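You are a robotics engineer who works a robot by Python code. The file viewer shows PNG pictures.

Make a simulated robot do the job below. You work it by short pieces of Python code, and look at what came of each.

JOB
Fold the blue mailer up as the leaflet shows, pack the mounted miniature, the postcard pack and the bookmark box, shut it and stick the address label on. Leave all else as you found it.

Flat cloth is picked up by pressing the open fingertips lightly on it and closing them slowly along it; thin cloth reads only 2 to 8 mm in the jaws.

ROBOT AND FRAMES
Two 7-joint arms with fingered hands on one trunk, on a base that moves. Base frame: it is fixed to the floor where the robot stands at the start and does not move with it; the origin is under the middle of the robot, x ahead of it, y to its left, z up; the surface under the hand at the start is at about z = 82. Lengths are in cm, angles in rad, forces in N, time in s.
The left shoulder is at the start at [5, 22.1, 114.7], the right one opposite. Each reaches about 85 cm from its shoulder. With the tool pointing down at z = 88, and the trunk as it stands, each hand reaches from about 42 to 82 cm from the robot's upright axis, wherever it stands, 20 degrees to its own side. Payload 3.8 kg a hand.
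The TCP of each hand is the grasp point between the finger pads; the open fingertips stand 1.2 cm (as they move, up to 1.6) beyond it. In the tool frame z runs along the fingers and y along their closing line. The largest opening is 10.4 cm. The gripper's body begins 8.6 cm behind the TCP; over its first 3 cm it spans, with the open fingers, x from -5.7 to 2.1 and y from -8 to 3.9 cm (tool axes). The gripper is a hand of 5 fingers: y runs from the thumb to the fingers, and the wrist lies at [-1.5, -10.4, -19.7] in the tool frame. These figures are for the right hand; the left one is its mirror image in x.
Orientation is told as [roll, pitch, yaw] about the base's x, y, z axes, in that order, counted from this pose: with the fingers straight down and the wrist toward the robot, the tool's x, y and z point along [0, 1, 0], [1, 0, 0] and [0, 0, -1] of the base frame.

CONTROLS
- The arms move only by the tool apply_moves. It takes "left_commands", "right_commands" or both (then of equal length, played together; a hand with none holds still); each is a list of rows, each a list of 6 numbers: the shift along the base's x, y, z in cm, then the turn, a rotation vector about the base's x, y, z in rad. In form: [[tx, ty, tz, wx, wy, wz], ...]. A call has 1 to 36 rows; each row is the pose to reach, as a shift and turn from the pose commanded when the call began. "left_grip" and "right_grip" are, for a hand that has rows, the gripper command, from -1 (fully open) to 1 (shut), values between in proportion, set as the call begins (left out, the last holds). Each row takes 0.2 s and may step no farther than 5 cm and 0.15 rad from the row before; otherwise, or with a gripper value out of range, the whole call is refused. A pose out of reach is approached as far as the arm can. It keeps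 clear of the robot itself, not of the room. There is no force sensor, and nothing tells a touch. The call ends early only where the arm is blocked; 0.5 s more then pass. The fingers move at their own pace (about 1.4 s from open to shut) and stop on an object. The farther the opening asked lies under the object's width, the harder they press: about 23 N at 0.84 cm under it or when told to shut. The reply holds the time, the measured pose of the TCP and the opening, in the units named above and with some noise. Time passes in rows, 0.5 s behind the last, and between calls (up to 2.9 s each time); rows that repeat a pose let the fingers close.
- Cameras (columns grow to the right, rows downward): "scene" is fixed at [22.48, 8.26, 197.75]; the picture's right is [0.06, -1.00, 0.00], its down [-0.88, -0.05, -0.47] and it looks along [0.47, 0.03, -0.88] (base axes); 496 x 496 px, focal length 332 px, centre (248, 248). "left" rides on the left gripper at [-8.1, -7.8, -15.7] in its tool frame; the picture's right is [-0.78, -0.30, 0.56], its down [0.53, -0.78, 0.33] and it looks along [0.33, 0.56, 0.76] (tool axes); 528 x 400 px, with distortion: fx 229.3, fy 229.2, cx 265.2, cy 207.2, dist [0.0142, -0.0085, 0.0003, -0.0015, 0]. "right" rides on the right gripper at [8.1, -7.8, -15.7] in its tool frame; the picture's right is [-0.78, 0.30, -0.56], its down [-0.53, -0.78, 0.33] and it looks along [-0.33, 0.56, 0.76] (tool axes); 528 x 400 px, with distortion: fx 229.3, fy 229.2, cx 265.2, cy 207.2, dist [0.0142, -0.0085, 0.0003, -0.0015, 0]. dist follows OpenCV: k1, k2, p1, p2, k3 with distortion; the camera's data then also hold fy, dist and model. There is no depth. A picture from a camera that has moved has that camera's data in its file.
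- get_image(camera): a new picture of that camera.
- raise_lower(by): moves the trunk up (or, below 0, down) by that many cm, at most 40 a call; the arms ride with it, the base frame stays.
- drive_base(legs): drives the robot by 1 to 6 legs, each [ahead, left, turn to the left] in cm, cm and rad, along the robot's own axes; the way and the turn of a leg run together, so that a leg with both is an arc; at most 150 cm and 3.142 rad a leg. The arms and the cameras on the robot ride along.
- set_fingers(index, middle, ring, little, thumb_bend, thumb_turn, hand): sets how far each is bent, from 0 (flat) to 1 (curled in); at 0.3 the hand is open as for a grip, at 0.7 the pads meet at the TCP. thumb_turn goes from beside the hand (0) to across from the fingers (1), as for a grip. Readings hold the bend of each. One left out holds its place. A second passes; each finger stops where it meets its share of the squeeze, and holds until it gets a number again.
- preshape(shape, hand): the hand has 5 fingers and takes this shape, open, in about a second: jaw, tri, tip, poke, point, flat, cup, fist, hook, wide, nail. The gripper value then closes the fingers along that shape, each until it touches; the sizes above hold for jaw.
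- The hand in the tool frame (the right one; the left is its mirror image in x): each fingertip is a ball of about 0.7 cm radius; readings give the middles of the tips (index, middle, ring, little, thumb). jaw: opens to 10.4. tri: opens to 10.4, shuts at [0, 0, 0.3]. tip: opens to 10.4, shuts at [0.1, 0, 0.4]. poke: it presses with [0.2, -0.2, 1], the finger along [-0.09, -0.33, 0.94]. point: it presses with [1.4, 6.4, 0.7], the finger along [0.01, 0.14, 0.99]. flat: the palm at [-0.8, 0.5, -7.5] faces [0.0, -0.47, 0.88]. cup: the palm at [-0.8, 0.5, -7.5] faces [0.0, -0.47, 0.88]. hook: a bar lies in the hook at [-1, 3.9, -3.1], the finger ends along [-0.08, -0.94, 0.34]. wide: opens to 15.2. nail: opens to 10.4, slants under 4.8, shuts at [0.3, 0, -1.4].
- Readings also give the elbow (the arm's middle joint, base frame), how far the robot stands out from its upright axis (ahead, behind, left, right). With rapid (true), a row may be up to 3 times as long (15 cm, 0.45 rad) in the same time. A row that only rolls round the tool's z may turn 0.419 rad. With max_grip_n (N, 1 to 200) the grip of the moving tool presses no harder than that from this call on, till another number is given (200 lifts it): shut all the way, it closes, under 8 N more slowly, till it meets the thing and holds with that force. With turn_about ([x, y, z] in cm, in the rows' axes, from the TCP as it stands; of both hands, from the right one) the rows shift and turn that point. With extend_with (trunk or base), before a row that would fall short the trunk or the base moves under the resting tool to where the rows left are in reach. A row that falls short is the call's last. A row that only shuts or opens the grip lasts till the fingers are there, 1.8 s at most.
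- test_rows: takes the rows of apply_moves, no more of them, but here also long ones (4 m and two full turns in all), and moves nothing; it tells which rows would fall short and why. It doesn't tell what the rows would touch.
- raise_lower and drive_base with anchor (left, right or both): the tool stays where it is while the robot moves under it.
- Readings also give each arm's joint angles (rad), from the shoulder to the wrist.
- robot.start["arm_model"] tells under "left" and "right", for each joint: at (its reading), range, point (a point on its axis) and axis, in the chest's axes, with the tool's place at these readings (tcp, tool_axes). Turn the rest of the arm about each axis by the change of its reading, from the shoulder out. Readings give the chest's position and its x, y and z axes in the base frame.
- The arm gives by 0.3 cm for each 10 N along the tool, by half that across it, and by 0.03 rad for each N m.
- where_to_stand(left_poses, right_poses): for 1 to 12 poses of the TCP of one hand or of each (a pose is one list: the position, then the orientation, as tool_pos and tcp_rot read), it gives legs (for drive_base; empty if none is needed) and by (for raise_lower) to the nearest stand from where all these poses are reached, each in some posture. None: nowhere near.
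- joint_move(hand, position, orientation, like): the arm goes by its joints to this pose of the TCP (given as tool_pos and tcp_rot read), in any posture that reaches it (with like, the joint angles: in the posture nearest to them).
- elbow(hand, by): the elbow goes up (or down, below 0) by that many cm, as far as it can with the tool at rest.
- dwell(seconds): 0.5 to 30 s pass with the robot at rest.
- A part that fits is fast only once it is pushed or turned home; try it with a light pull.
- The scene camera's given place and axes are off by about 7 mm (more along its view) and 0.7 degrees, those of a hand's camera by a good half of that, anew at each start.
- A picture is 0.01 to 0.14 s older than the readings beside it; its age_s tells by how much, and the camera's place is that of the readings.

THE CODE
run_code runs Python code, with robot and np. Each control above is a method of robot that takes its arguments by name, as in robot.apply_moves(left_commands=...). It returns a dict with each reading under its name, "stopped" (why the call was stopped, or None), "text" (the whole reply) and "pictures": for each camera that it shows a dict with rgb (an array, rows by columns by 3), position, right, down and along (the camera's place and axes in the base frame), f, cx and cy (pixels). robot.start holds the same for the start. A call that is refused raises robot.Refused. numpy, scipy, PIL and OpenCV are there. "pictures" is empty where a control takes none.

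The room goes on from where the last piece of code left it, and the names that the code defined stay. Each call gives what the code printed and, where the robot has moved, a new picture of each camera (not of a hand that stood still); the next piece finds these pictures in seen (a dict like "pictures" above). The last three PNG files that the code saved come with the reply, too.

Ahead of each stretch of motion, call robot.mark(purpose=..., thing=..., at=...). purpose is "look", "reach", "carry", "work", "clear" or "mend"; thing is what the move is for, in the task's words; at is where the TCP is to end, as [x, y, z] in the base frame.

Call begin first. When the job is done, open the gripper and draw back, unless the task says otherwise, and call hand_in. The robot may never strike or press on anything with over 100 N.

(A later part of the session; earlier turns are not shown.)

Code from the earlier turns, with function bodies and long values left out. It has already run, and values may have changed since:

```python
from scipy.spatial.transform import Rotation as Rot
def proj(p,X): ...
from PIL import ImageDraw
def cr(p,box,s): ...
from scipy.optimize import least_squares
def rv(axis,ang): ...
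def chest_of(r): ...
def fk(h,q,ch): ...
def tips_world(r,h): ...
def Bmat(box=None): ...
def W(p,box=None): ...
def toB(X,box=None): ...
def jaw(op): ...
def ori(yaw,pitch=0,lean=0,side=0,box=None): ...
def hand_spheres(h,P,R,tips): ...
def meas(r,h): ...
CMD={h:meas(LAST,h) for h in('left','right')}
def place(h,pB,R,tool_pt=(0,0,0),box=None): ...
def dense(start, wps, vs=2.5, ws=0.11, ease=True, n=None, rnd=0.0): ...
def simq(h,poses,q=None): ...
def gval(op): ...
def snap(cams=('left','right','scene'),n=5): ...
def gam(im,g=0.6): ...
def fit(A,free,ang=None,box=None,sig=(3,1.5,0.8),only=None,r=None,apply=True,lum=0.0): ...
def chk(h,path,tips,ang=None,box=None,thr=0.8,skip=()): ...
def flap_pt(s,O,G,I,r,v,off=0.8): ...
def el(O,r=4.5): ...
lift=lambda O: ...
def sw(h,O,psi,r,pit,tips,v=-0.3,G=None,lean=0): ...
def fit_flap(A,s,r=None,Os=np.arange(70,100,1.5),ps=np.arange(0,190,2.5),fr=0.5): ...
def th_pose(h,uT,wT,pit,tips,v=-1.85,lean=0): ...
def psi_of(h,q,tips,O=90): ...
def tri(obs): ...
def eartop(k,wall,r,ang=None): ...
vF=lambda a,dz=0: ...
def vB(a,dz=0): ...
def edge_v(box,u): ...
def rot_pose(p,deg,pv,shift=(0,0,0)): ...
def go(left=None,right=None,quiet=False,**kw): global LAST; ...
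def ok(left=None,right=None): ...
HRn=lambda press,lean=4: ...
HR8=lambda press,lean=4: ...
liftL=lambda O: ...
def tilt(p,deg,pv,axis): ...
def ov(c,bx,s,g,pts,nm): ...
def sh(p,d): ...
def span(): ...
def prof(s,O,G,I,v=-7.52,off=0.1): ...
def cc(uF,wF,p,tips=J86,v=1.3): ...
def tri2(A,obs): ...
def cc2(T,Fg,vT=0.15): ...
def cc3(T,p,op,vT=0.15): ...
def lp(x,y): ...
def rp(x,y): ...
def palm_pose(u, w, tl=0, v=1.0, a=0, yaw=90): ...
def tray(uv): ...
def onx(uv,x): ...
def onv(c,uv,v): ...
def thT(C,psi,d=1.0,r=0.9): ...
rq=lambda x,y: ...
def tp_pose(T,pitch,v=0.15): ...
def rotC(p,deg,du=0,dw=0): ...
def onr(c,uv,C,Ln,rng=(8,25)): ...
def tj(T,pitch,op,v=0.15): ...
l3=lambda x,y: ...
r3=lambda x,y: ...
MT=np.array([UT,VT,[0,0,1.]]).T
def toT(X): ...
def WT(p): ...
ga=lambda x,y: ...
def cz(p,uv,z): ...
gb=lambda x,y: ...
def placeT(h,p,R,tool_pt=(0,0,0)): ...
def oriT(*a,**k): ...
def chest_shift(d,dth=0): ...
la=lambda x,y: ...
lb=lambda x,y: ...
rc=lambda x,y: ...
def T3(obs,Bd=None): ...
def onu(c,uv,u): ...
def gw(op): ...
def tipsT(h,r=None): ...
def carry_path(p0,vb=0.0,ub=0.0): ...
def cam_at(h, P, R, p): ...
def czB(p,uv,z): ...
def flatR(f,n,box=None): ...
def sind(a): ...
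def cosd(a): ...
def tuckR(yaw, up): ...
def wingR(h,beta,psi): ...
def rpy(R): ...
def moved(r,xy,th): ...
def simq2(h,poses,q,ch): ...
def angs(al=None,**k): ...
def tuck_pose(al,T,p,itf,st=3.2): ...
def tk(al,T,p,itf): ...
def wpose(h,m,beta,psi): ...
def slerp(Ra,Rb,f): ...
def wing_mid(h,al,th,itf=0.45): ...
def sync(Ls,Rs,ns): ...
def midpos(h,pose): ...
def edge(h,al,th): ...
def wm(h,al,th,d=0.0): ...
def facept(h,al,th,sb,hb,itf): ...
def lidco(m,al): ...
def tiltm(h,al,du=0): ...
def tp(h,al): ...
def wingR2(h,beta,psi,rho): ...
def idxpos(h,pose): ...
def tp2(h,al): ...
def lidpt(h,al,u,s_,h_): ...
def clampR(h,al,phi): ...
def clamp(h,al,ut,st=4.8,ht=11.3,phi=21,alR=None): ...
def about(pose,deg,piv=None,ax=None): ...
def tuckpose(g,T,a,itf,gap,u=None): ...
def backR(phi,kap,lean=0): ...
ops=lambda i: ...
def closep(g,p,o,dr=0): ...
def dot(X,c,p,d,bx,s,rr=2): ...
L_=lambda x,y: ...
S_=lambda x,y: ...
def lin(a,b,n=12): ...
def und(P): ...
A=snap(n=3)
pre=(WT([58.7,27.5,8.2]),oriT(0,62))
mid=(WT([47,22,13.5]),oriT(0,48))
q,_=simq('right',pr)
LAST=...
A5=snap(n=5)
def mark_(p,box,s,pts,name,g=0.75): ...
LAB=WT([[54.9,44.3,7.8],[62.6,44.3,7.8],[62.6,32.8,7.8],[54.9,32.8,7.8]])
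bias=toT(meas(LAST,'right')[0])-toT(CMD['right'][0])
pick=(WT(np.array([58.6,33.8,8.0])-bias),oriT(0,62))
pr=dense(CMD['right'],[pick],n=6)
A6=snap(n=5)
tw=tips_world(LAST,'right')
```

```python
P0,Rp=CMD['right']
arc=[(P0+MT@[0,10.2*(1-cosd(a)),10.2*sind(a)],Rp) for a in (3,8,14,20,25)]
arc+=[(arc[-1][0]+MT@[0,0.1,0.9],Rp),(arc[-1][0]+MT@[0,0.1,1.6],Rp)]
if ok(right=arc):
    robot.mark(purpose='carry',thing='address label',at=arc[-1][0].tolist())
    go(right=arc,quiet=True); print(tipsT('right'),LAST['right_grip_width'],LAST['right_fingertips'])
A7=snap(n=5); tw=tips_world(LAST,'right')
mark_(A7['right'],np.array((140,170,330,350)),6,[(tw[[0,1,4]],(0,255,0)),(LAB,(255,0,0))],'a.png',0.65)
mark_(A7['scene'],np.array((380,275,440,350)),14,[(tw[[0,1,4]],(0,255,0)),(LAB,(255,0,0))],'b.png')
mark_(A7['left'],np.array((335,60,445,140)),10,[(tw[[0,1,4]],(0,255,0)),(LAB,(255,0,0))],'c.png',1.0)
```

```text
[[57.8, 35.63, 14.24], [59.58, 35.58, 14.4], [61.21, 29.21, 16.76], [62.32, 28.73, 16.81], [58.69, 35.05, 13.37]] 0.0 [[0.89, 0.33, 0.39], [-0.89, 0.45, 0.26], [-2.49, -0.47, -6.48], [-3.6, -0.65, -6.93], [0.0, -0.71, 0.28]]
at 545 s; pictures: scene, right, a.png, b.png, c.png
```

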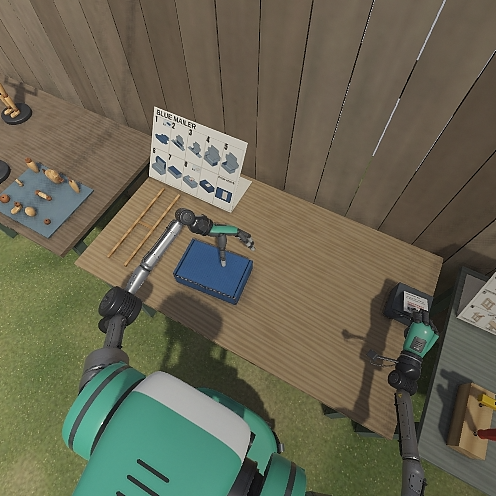

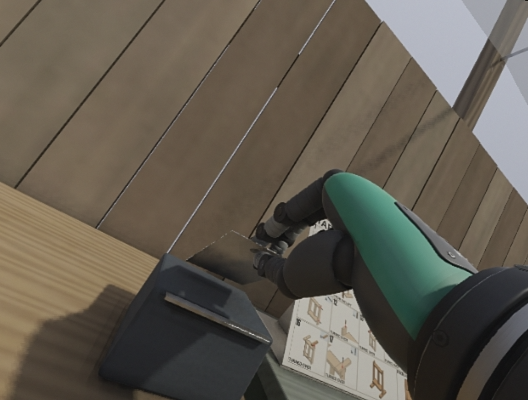

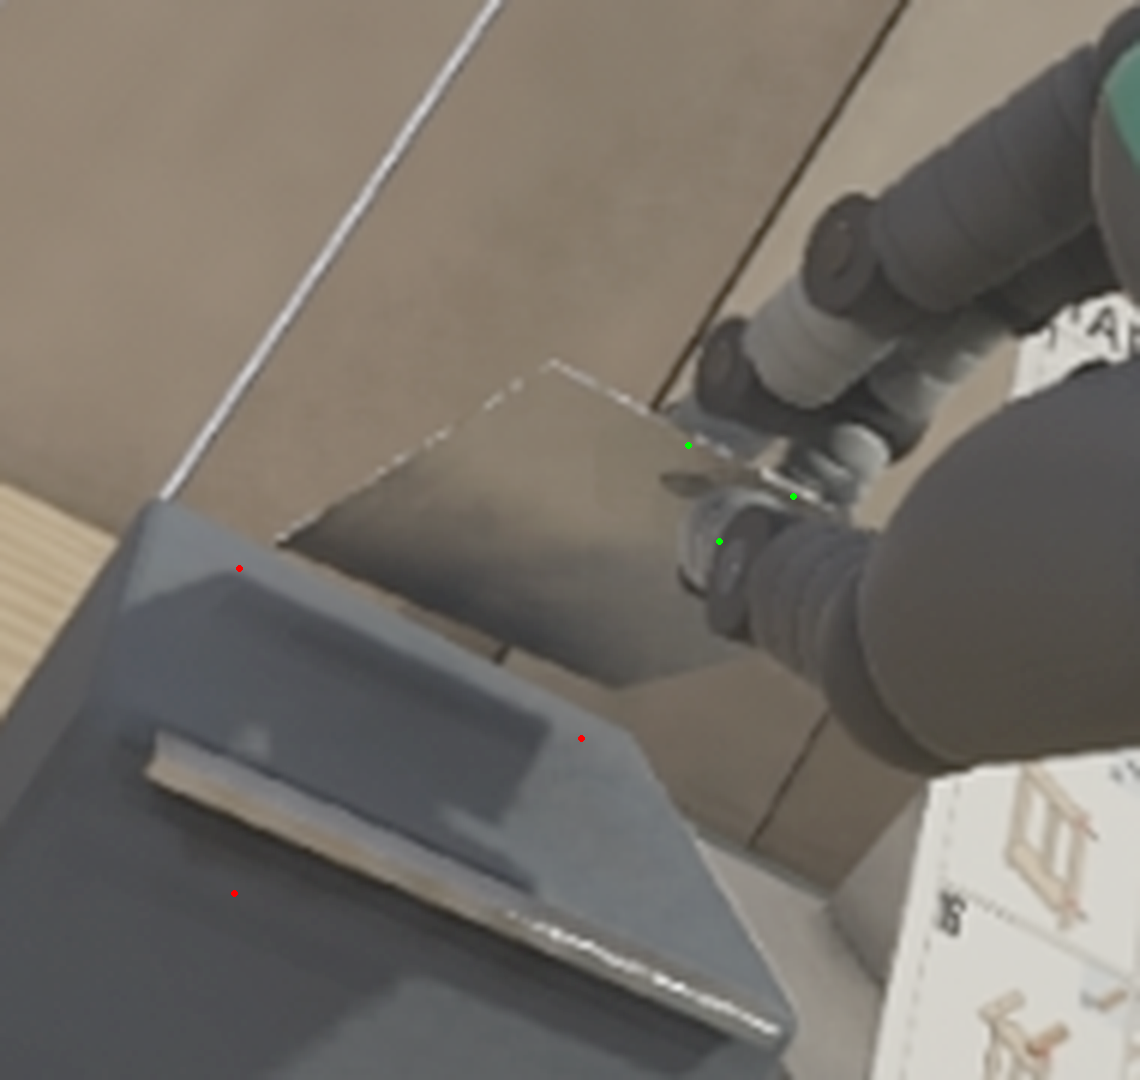

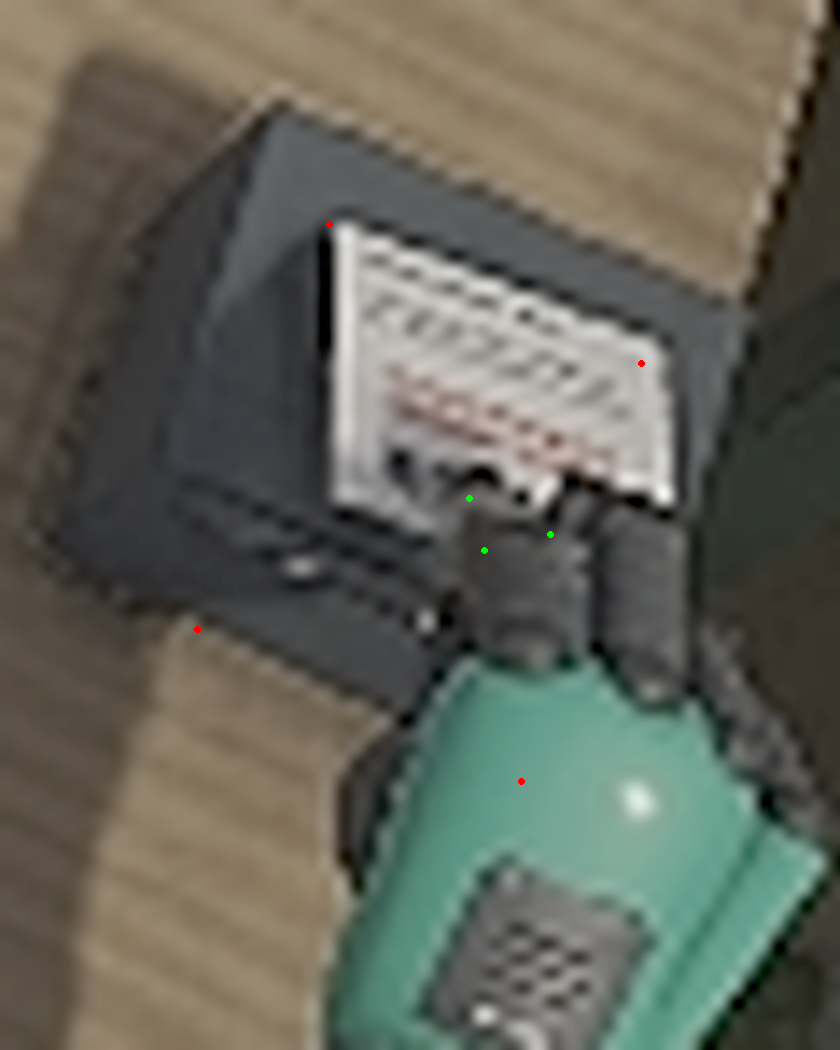

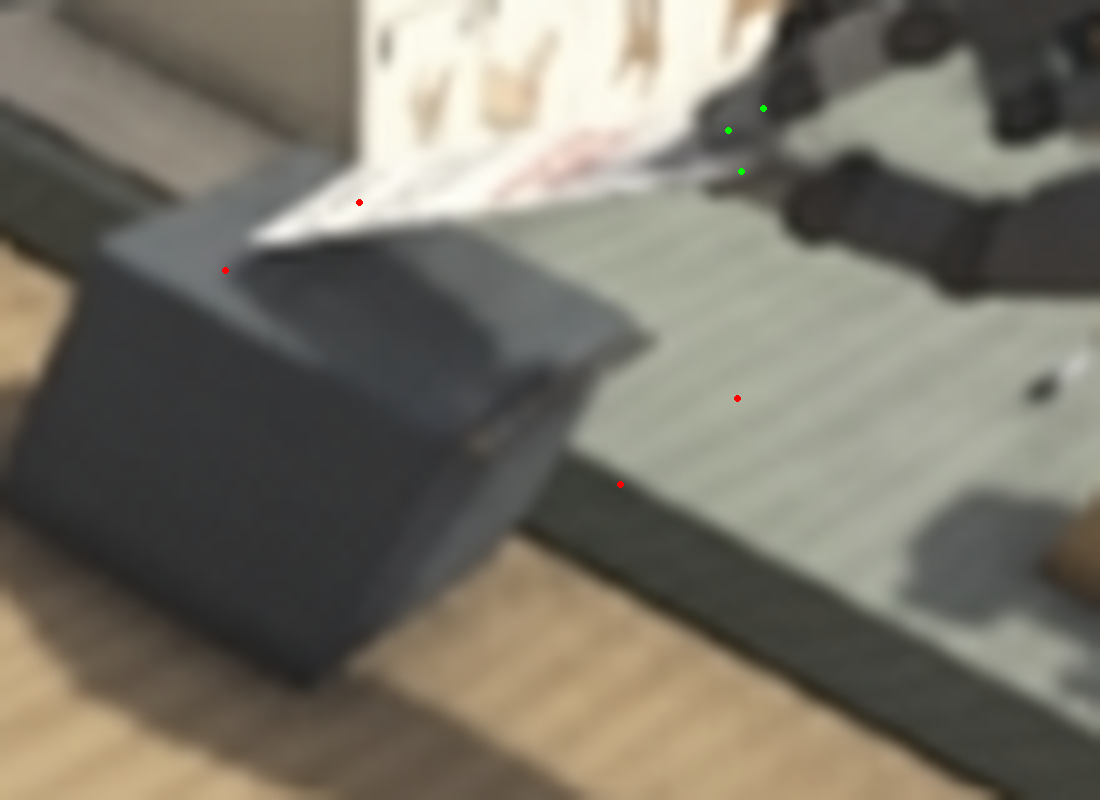

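```python
LW,LL=7.7,11.6
def labpts(x):
    # tool frame: near-edge middle (x0,y0,z0), small rotation vector; order FL,FR,NR,NL (left = +x tool)
    Q=Rot.from_rotvec(x[3:6]).as_matrix()
    return np.array([[LW/2,0,LL],[-LW/2,0,LL],[-LW/2,0,0],[LW/2,0,0]])@Q.T+x[:3]
def labfit(obs,A,r,x0=None,off={}):
    P,R=meas(r,'right'); ft=np.array(r['right_fingertips']); c=(ft[4]*2+ft[0]+ft[1])/4
    def f(x):
        X=P+labpts(x)@R.T; e=[]
        for cam,i,uv,w in obs: e+=list(w*(proj(A[cam],X[i:i+1]+off.get(cam,0))[0]-uv))
        n=Rot.from_rotvec(x[3:6]).as_matrix()[:,1]; e.append(6*((c-x[:3])@n))
        return np.array(e)
    s=least_squares(f,np.array([0,-0.15,-1,0,0,0.]) if x0 is None else x0); print('res',s.fun.round(1)); print('x',s.x[:3].round(2),np.degrees(s.x[3:]).round(1)); return s.x
U=lambda x,y,s,o:np.array([x/s+o[0]-.5,y/s+o[1]-.5])
obs=[('right',3,U(552,360,6,(140,170)),1),('right',0,U(277,543,6,(140,170)),1),('right',1,U(618,690,6,(140,170)),1),
     ('left',0,U(243,243,10,(335,60)),0.7),('scene',0,U(333,220,14,(380,275)),0.5),('scene',1,U(667,346,14,(380,275)),0.5),('scene',3,U(330,494,14,(380,275)),0.5)]
XL=labfit(obs,A7,LAST)
print(labpts(XL).round(2))
XL0=labfit(obs[:3],A7,LAST); print(labpts(XL0).round(2))
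```

```text
res [-0.   0.1 -0.4 -0.2  0.2  0.2  0.2 -0.1  0.6  0.1  0.3  0.1  0.1  0.2 -0.3]
x [-0.22 -0.05 -0.96] [ 1.9 -0.6 -3.4]
[[ 3.49 -0.67 10.67]
 [-4.2  -0.21 10.6 ]
 [-4.07  0.18 -0.99]
 [ 3.62 -0.29 -0.92]]
res [-0.   0.1 -0.3 -0.2  0.3  0.2 -0.3]
x [-0.23 -0.05 -0.95] [ 1.9 -0.6 -3.4]
[[ 3.48 -0.66 10.68]
 [-4.21 -0.21 10.6 ]
 [-4.07  0.17 -0.99]
 [ 3.61 -0.28 -0.91]]
at 545 s; pictures: none, as the robot has not moved
```

```python
def labpose(far,slope,yaw=0,roll=0,x=None):
    x=XL if x is None else x
    Q=Rot.from_rotvec(x[3:6]).as_matrix(); R=ori(yaw,90-slope)@rv([0,0,1],np.radians(roll))@Q.T; f=labpts(x)[:2].mean(0)
    return W(far)-R@f,R
end=labpose([2.05,5.8,9.3],30); print(toB(end[0]))
P0,Rp=CMD['right']
wps=[(P0+MT@[-2.5,-2,2.2],Rp,1.6),(P0+MT@[-12,-7,3.5],Rp,3.6),(end[0]+MT@[16,1,2.8],end[1],4.2),(end[0]+MT@[4,0,1.6],end[1],3.0),(end[0],end[1],1.6)]
pr=dense(CMD['right'],wps)
hovL=(W([-7,5,15.5]),ori(-35,0))
pl=dense(CMD['left'],[(CMD['left'][0]+Bmat()@[-7,0.5,1.2],slerp(CMD['left'][1],hovL[1],0.5)),hovL],ws=0.1)
print(len(pr),len(pl),simq('right',pr),simq('left',pl),chk('right',pr,jaw(0),thr=2),chk('left',pl,jaw(10.4),thr=2))
print([toB(p[0]+p[1]@labpts(XL)[0]).round(1).tolist() for p in pr])
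pl+= [pl[-1]]*(len(pr)-len(pl))
print(ok(pl,pr))
```

```text
[ 1.822 -3.37  14.71 ]
23 10 (array([ 0.98, -0.21, -1.47,  1.37, -0.9 , -1.44,  1.57]), np.float64(0.0)) (array([ 1.12,  0.98, -0.67,  1.51,  1.34, -1.29, -0.21]), np.float64(0.0)) {} {}
[[64.6, 16.1, 8.7], [63.7, 15.5, 9.5], [62.6, 14.8, 10.4], [59.8, 13.6, 10.9], [56.5, 12.3, 11.3], [53.3, 10.9, 11.7], [49.4, 10.2, 11.9], [45.2, 9.6, 11.9], [41.0, 9.0, 11.9], [36.8, 8.4, 11.9], [32.7, 7.9, 12.0], [28.5, 7.3, 12.0], [24.3, 6.7, 12.0], [20.1, 6.1, 12.1], [16.0, 5.5, 12.1], [12.5, 5.3, 11.9], [9.6, 5.3, 11.6], [6.7, 5.4, 11.3], [3.8, 5.4, 11.1], [1.5, 5.5, 10.6], [0.1, 5.6, 10.1], [-1.1, 5.7, 9.6], [-1.8, 5.8, 9.3]]
True
at 545 s; pictures: scene
```

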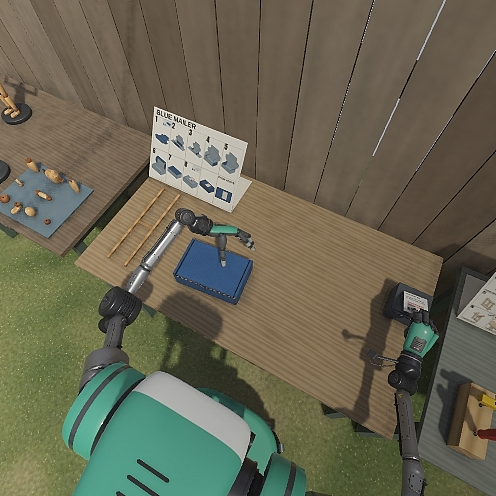

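```python
robot.mark(purpose='carry',thing='address label',at=end[0].tolist())
go(pl,pr,left_grip=1)
A8=snap(n=5); fit(A8,['pose'],r=LAST,apply=False)
def ov(A,r,cams=('right','scene','left'),boxes=None,g=0.75,lab=True):
    P,R=meas(r,'right'); LBW=P+labpts(XL)@R.T; TG=W([[2.05-LW/2,5.75,7.7],[2.05+LW/2,5.75,7.7],[2.05+LW/2,-5.85,7.7],[2.05-LW/2,-5.85,7.7]])
    BC=W([[-12.3,7.85,7.65],[12.3,7.85,7.65],[12.3,-7.85,7.65],[-12.3,-7.85,7.65]])
    for c,nm in zip(cams,('a.png','b.png','c.png')):
        p=A[c]; H_,W_=p['rgb'].shape[:2]
        if boxes and c in boxes: bx=np.array(boxes[c])
        else:
            uv=proj(p,np.r_[BC,LBW] if lab else BC); uv=uv[uv[:,0]>-1e3]; bx=np.r_[np.maximum(uv.min(0)-12,0),np.minimum(uv.max(0)+12,[W_,H_])].astype(int)
        s=int(1150/max(bx[2]-bx[0],bx[3]-bx[1])*2)/2; print(c,bx.tolist(),s)
        mark_(p,bx,s,([(LBW,(0,255,0))] if lab else [])+[(TG,(255,0,0)),(BC,(255,255,0))],nm,g)
ov(A8,LAST)
```

```text
left tcpB [-7.07  5.01 15.46] err [-0.07  0.01 -0.04] [ 0.001 -0.004  0.002] w 2.01 jaw q [1.112, 0.977, -0.644, 1.508, 1.333, -1.3, -0.208] elb [-24. -33.  25.]
   tipsB [[-4.51, 7.73, 14.73], [-8.11, 5.27, 15.48], [-7.94, 8.72, 15.44], [-9.07, 9.61, 16.59], [-5.49, 6.57, 16.55]]
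   tips [[-0.55, 3.69, 0.74], [1.0, -0.38, -0.03], [2.83, 2.54, 0.02], [4.26, 2.63, -1.14], [-0.41, 2.19, -1.09]] [0.43, 0.73, 0.56, 0.57, 0.77, 1.0]
right tcpB [ 1.75 -3.12 14.73] err [-0.07  0.25  0.02] [0.003 0.002 0.005] w 0.08 tri q [1.038, -0.202, -1.518, 1.372, -0.841, -1.473, 1.604] elb [ 35. -31.  15.]
   tipsB [[0.85, -2.7, 14.74], [2.77, -2.75, 15.02], [4.32, -9.02, 17.31], [5.41, -9.6, 17.18], [1.7, -3.2, 13.97]]
   tips [[0.91, 0.16, 0.38], [-1.0, 0.49, 0.18], [-2.5, -0.33, -6.46], [-3.6, -0.65, -6.93], [0.0, -0.71, 0.28]] [0.71, 0.71, 1.0, 1.0, 0.69, 1.0]
t 551.2 stopped None chest [12.32, 23.69, 115.1]
fit {'x': 71.65, 'y': 23.69, 'th': -0.327} th deg -18.73 score 6.54
right [0, 217, 366, 400] 3.0
scene [159, 226, 264, 310] 10.5
left [250, 95, 528, 400] 3.5
at 554 s; pictures: scene, right, left, a.png, b.png, c.png
```

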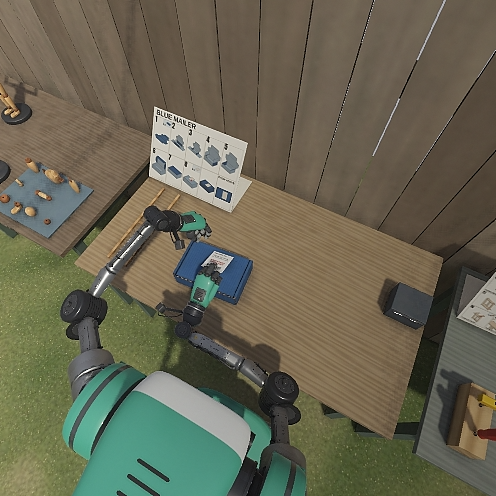

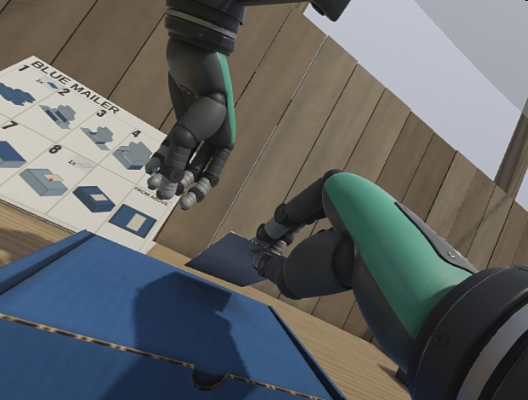

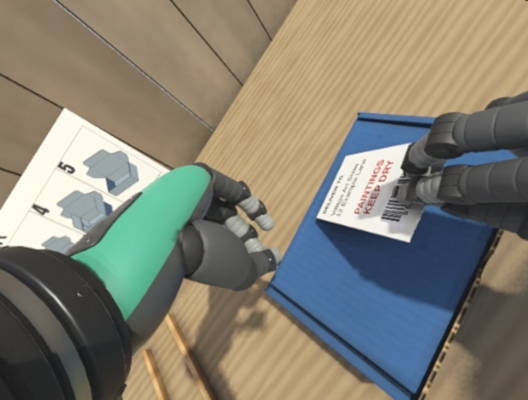

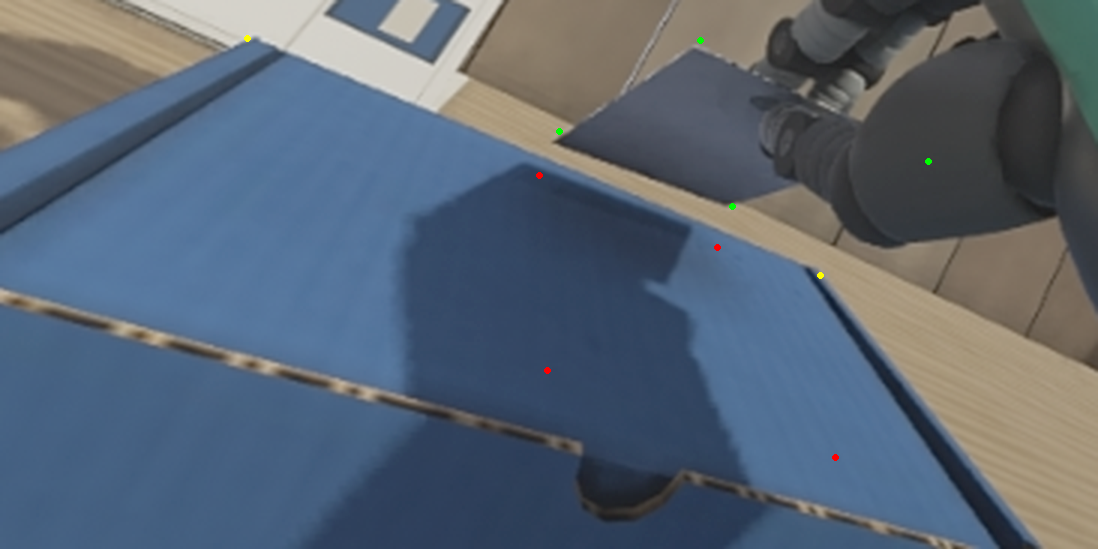

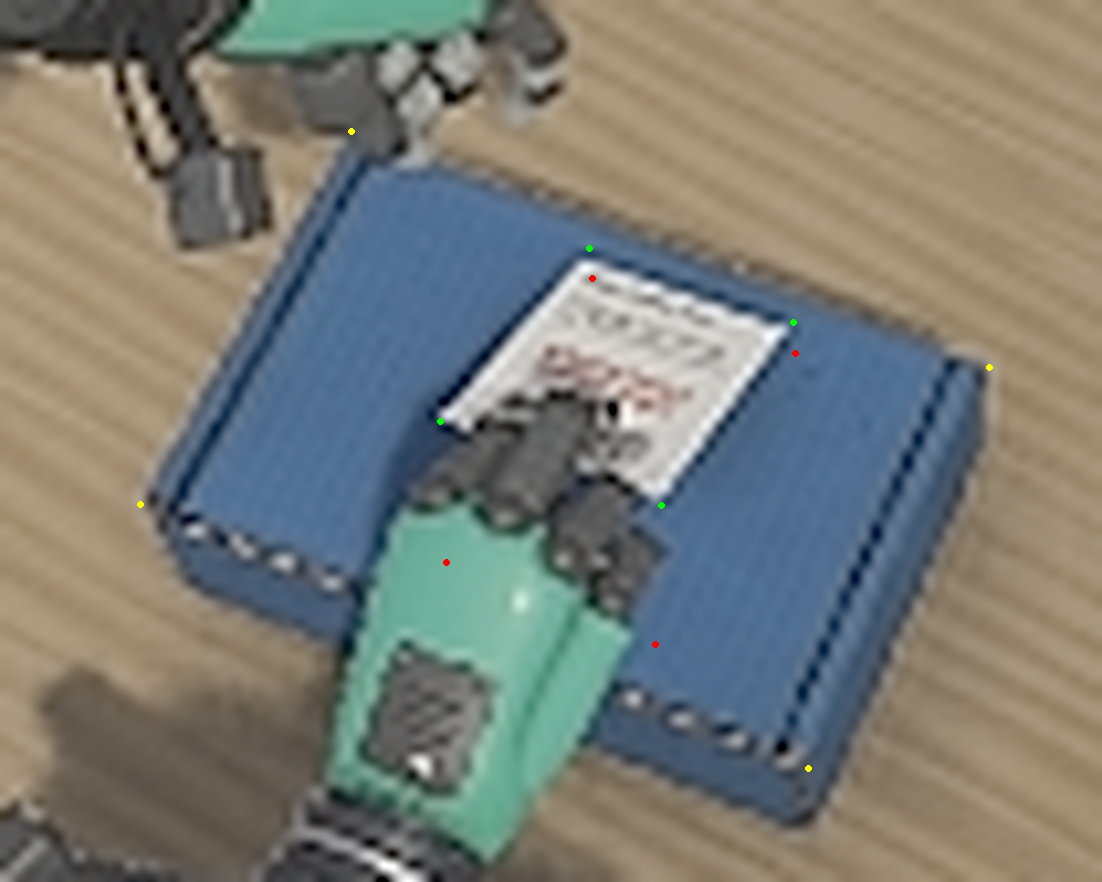

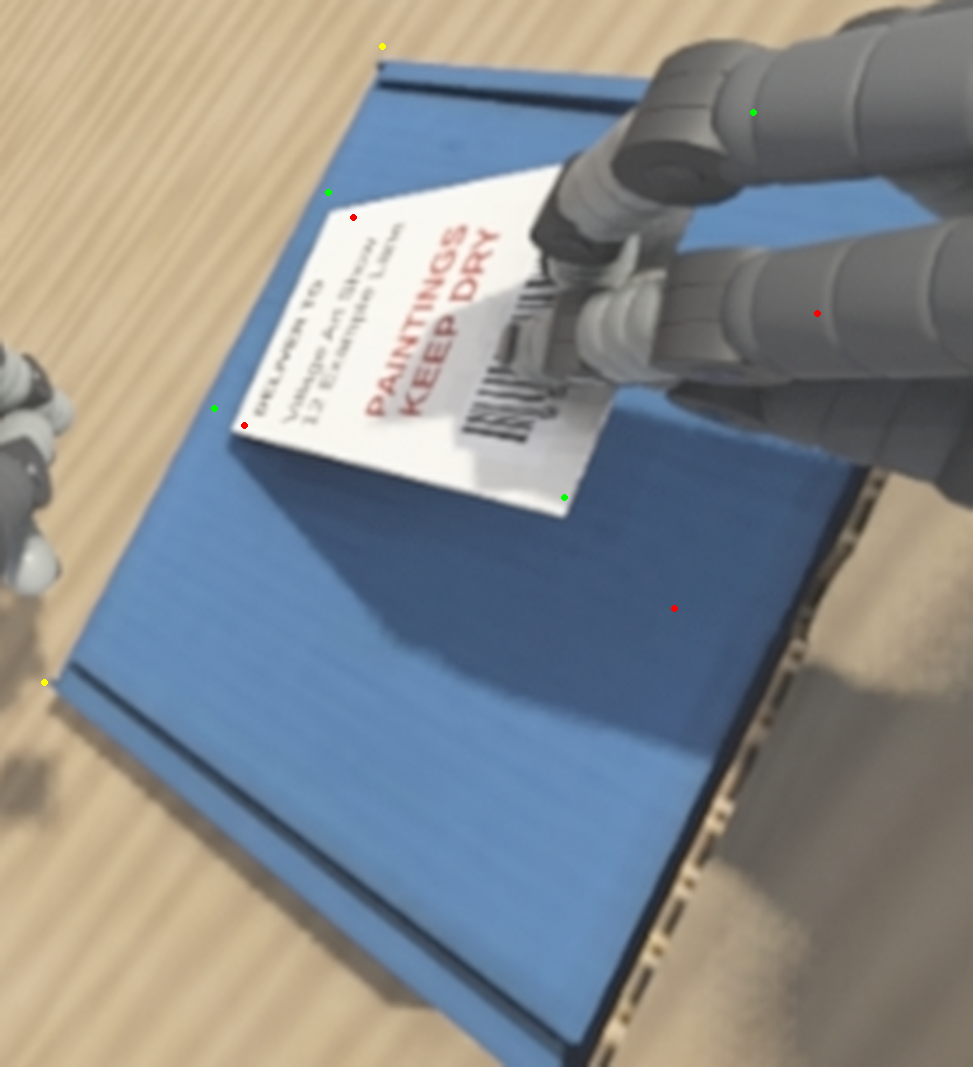

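```python
UL=lambda x,y:U(x,y,3.5,(250,95)); US=lambda x,y:U(x,y,10.5,(159,226)); UR=lambda x,y:U(x,y,3,(0,217))
for nm,c,uv in [('L bl','left',UL(70,662)),('L br','left',UL(377,84)),('L fl','left',UL(575,1050)),('L notch','left',UL(825,590)),('S bl','scene',US(366,158)),('S br','scene',US(956,356)),('S fl','scene',US(178,515)),('S fr','scene',US(783,750)),('R bl','right',UR(284,52)),('R br','right',UR(806,267)),('R notch l','right',UR(582,444)),('R notch r','right',UR(684,473))]:
    print(nm,czB(A8[c],uv,7.65))
for nm,o in [('FL',{'left':UL(231,432),'scene':US(583,258),'right':UR(553,142)}),('FR',{'left':UL(330,211),'scene':US(795,328),'right':UR(730,204)}),('NL',{'left':UL(567,517),'scene':US(440,420),'right':UR(695,45)})]:
    X,e=tri2(A8,o); print(nm,toB(X).round(2),e)
r=robot.get_image(camera='right'); print(r.keys())
print(r.get('right_fingertips'),r.get('left_fingertips'))
```

```text
L bl [-11.25   7.37   7.65]
L br [10.84  7.34  7.65]
L fl [-11.12  -7.53   7.65]
L notch [-0.16 -7.96  7.65]
S bl [-11.34   7.08   7.65]
S br [11.07  7.81  7.65]
S fl [-10.95  -7.73   7.65]
S fr [11.27 -7.6   7.65]
R bl [-11.19   8.     7.65]
R br [11.56  8.13  7.65]
R notch l [-1.13 -7.7   7.65]
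R notch r [ 1.08 -7.76  7.65]
FL [-2.14  5.61  8.95] [0.27, 0.18, 0.13]
FR [5.59 5.98 9.18] [0.33, 0.25, 0.22]
NL [-2.01 -4.05 14.96] [0.16, 0.14, 0.07]
dict_keys(['stopped', 'text', 'taken', 'pictures'])
None None
at 554 s; pictures: none, as the robot has not moved
```

```python
P0,Rp=CMD['right']; Bm=Bmat()
far_now=W([1.73,5.8,9.07]); far_t=W([2.0,5.72,7.75])
Qc=rv(Bm[:,2],np.radians(-0.8))@rv(Bm[:,1],np.radians(1.5))
touch=(far_t+Qc@(P0-far_now),Qc@Rp)
Pm,Rm=meas(LAST,'right'); pin=Pm+Rm@[0,-0.2,0.3]; d=Bm.T@(pin-far_now); Lp=np.hypot(d[1],d[2]); s0=np.degrees(np.arctan2(d[2],-d[1])); print(d.round(2),Lp,s0)
def at_slope(s): return (touch[0]+Bm@[0,-Lp*(cosd(s)-cosd(s0)),Lp*(sind(s)-sind(s0))],touch[1])
pr=dense(CMD['right'],[touch],n=3,ease=False)+[at_slope(s) for s in np.linspace(s0,15,7)[1:]]
RT=ori(-55,-12); LT=jaw(6.0)
def lpress(pB,R=RT,k=0): return place('left',pB,R,LT[k])
hov=lpress([2.6,4.7,10.4]); 
pl=dense(CMD['left'],[lpress([0,5.3,13.5],slerp(CMD['left'][1],RT,0.7)),hov],n=10)
pr+=[pr[-1]]
print(toB(hov[0]+(LT*[-1,1,1])@RT.T).round(2))
print(chk('right',pr,np.array(LAST['right_fingertips']),thr=2)); print(chk('left',pl,LT,thr=2))
def hh2(l,r_,tl,tr):
    X,a,n1=hand_spheres('left',l[0],l[1],tl); Y,b,n2=hand_spheres('right',r_[0],r_[1],tr)
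    D=np.linalg.norm(X[:,None]-Y[None],axis=2)-a[:,None]-b[None]; i,j=np.unravel_index(D.argmin(),D.shape); return round(D.min(),1),n1[i],n2[j]
print([hh2(l,r_,LT,jaw(0)) for l,r_ in zip(pl,pr)],hh2(lpress([2.6,4.7,8.4]),pr[-1],LT,jaw(1.5)))
print(simq('left',pl),simq('right',pr),ok(pl,pr))
```

```text
[ 0.   -8.75  5.34] 10.24960586223636 31.397170964586625
[[ 2.6   4.7  10.4 ]
 [ 1.61  6.13 10.33]
 [ 0.8   7.58 10.73]
 [ 0.17  8.98 12.28]
 [-3.67  1.07 12.04]]
{('F', 'thumb'): (1.33, 8), ('L', 'thumb'): (1.44, 8), ('T', 'thumb'): (1.44, 8)}
{}
[(np.float64(9.5), 'thumb', 'index'), (np.float64(9.2), 'thumb', 'index'), (np.float64(8.8), 'thumb', 'index'), (np.float64(8.4), 'index', 'index'), (np.float64(8.0), 'index', 'index'), (np.float64(7.6), 'index', 'index'), (np.float64(7.1), 'thumb', 'index'), (np.float64(6.5), 'thumb', 'index'), (np.float64(6.1), 'thumb', 'index'), (np.float64(5.8), 'thumb', 'index')] (np.float64(5.0), 'thumb', 'index')
(array([ 1.22,  0.77, -0.79,  1.39,  1.32, -1.5 , -0.44]), np.float64(0.0)) (array([ 0.97, -0.2 , -1.58,  1.33, -0.9 , -1.51,  1.7 ]), np.float64(0.0)) True
at 554 s; pictures: scene
```

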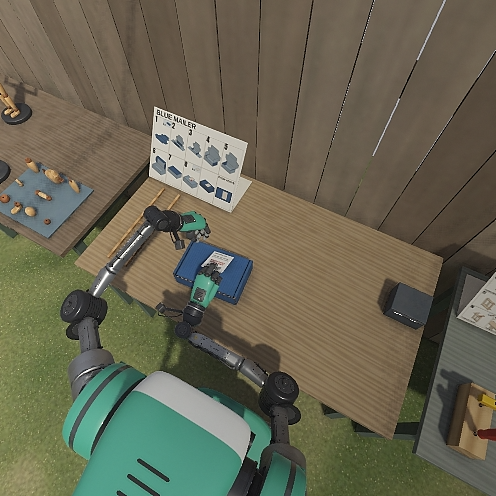

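```python
A9=snap(n=3); ov(A9,LAST,boxes={'right':(100,130,330,330),'left':(200,95,528,400)})
```

```text
right [100, 130, 330, 330] 5.0
scene [159, 226, 264, 310] 10.5
left [200, 95, 528, 400] 3.5
at 554 s; pictures: a.png, b.png, c.png
```

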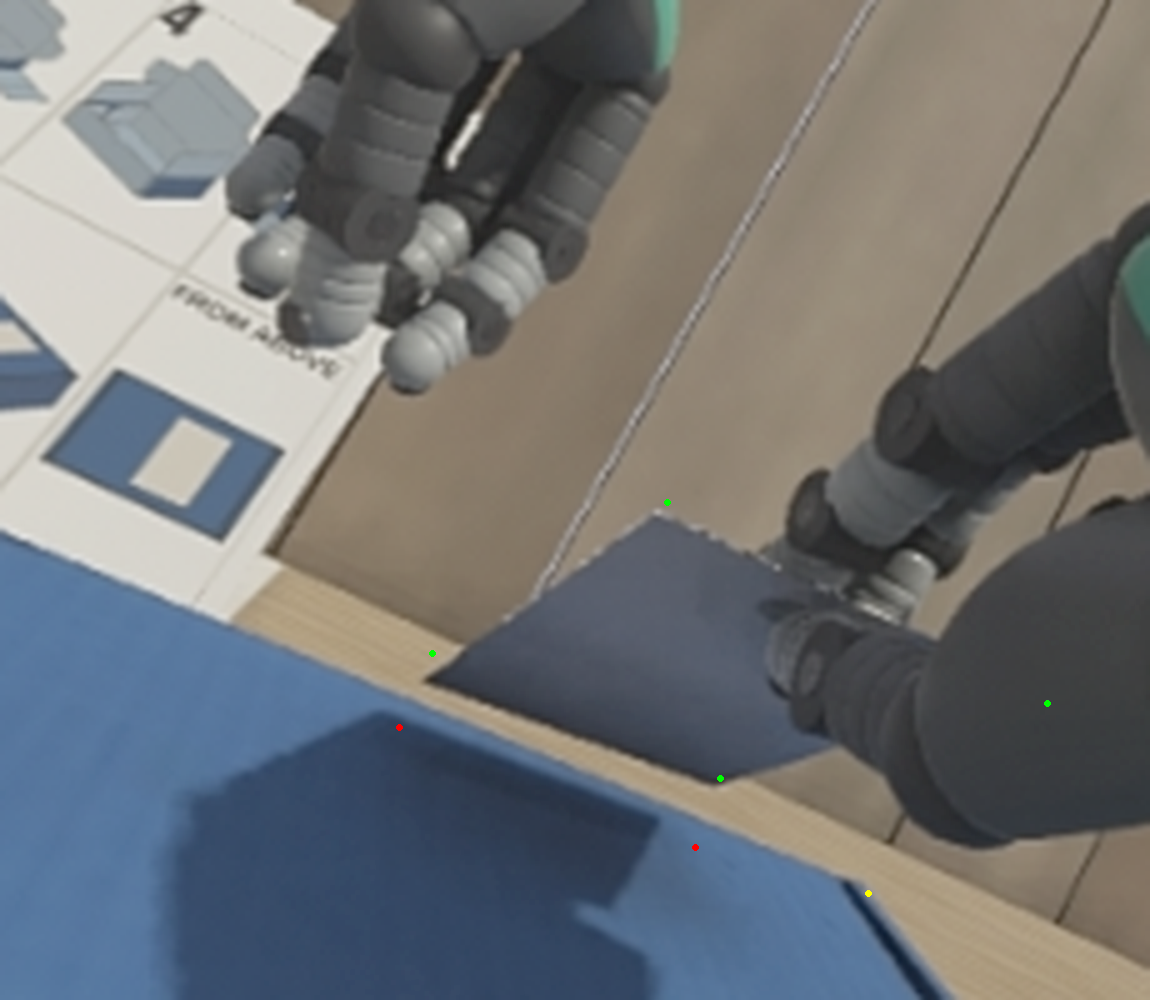

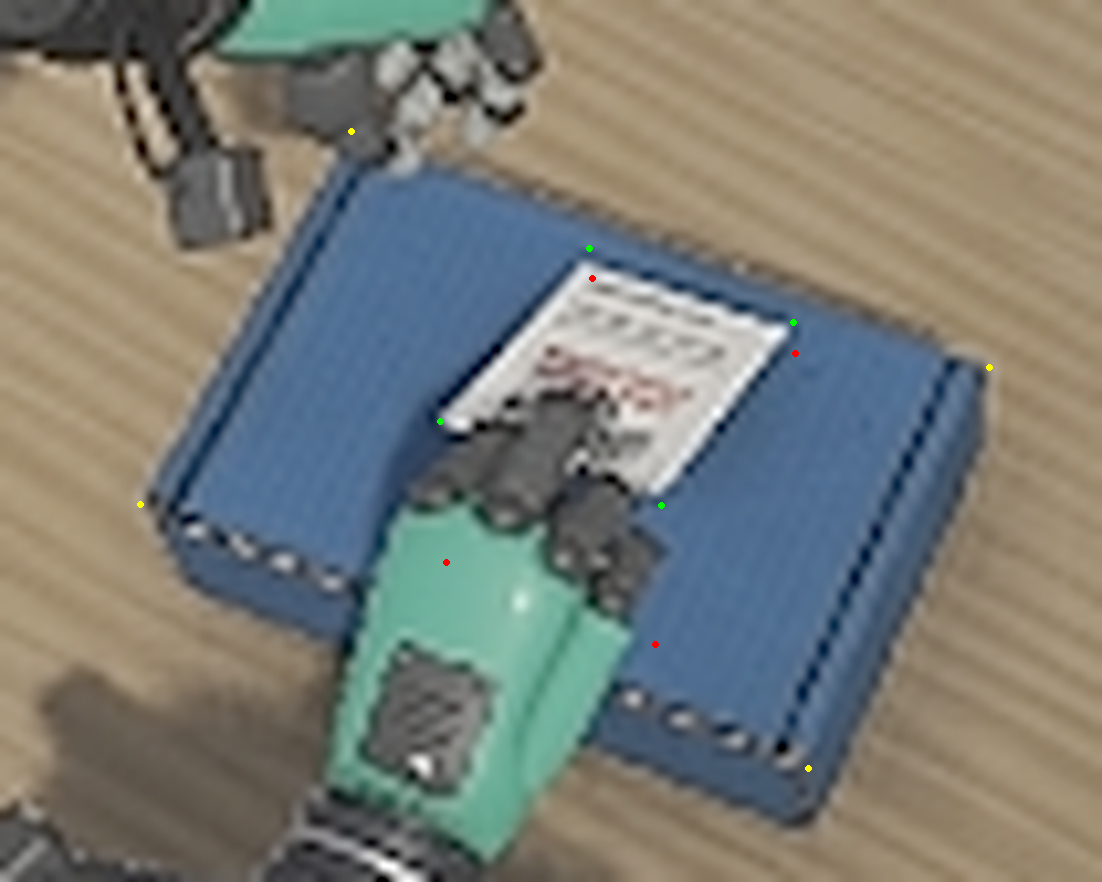

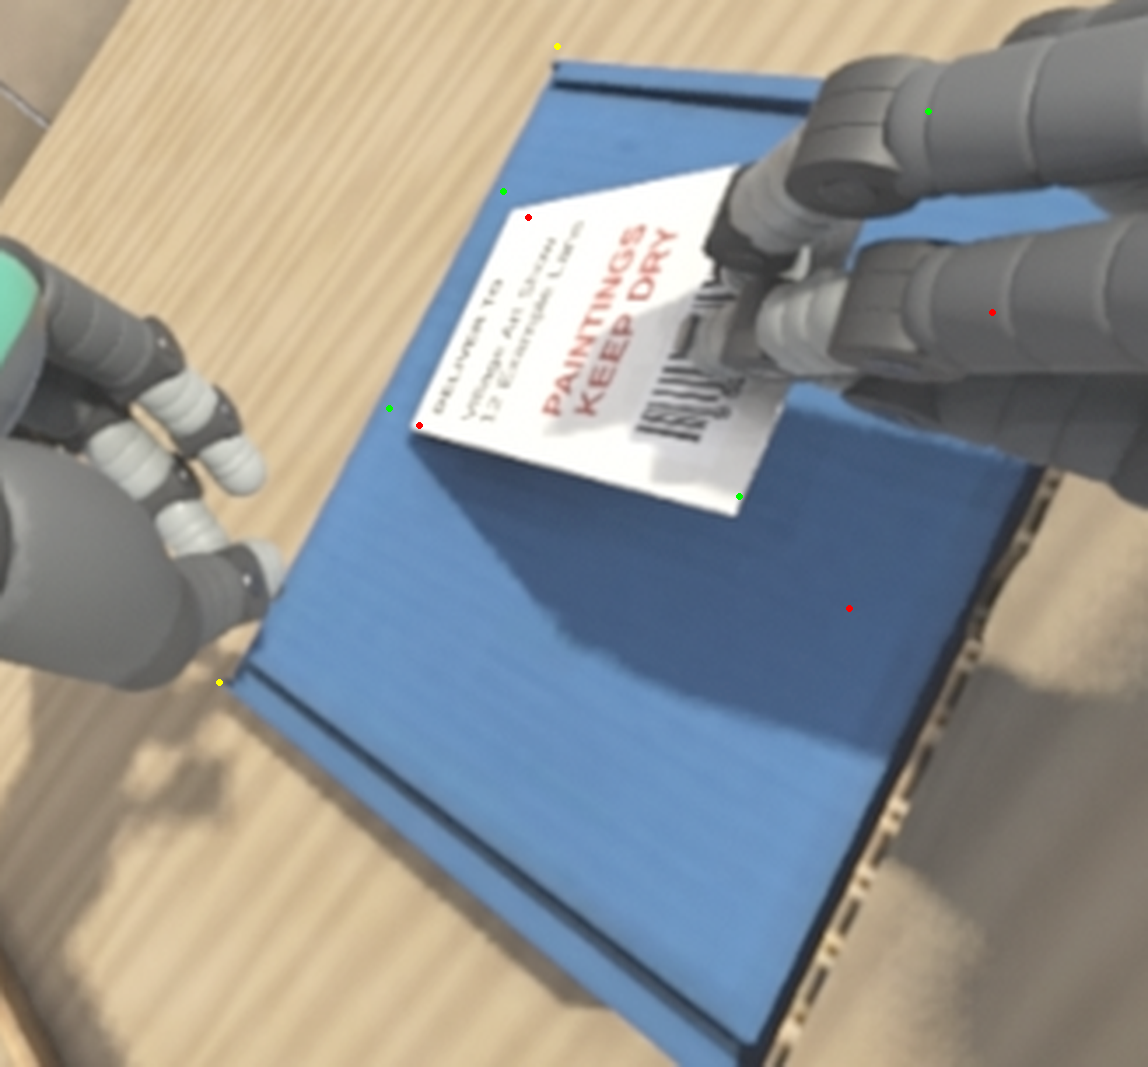

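```python
robot.mark(purpose='carry',thing='address label',at=pr[-1][0].tolist())
go(pl,pr,left_grip=gval(6.0))
A10=snap(n=3); ov(A10,LAST,lab=False,boxes={'right':(100,130,360,360)})
```

```text
left tcpB [-0.78  3.2  11.37] err [-0.14 -0.01 -0.13] [ 0.006 -0.003 -0.002] w 5.86 jaw q [1.208, 0.777, -0.78, 1.391, 1.321, -1.492, -0.45] elb [-19. -28.  24.]
   tipsB [[2.41, 4.7, 10.23], [1.53, 6.08, 10.23], [0.59, 7.51, 10.56], [0.1, 8.91, 11.76], [-3.9, 0.96, 11.81]]
   tips [[-0.6, 3.63, 0.41], [1.04, 3.7, 0.4], [2.75, 3.68, 0.07], [4.18, 3.83, -1.18], [-0.05, -3.85, 0.34]] [0.47, 0.47, 0.47, 0.47, 0.49, 1.0]
right tcpB [ 2.22 -4.45 10.8 ] err [0.11 0.15 0.1 ] [-0.    -0.004 -0.004] w 0.0 tri q [0.983, -0.208, -1.58, 1.316, -0.887, -1.511, 1.698] elb [ 35. -33.  14.]
   tipsB [[1.35, -4.02, 11.08], [3.06, -4.09, 10.95], [4.71, -10.4, 13.34], [5.77, -11.01, 13.19], [2.17, -4.73, 9.97]]
   tips [[0.9, 0.38, 0.25], [-0.81, 0.38, 0.24], [-2.5, -0.33, -6.46], [-3.6, -0.65, -6.93], [-0.03, -0.86, 0.14]] [0.7, 0.71, 1.0, 1.0, 0.69, 1.0]
t 556.8 stopped None chest [12.3, 23.7, 115.14]
right [100, 130, 360, 360] 4.0
scene [159, 226, 264, 310] 10.5
left [216, 90, 437, 400] 3.5
at 557 s; pictures: scene, right, left, a.png, b.png, c.png
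```

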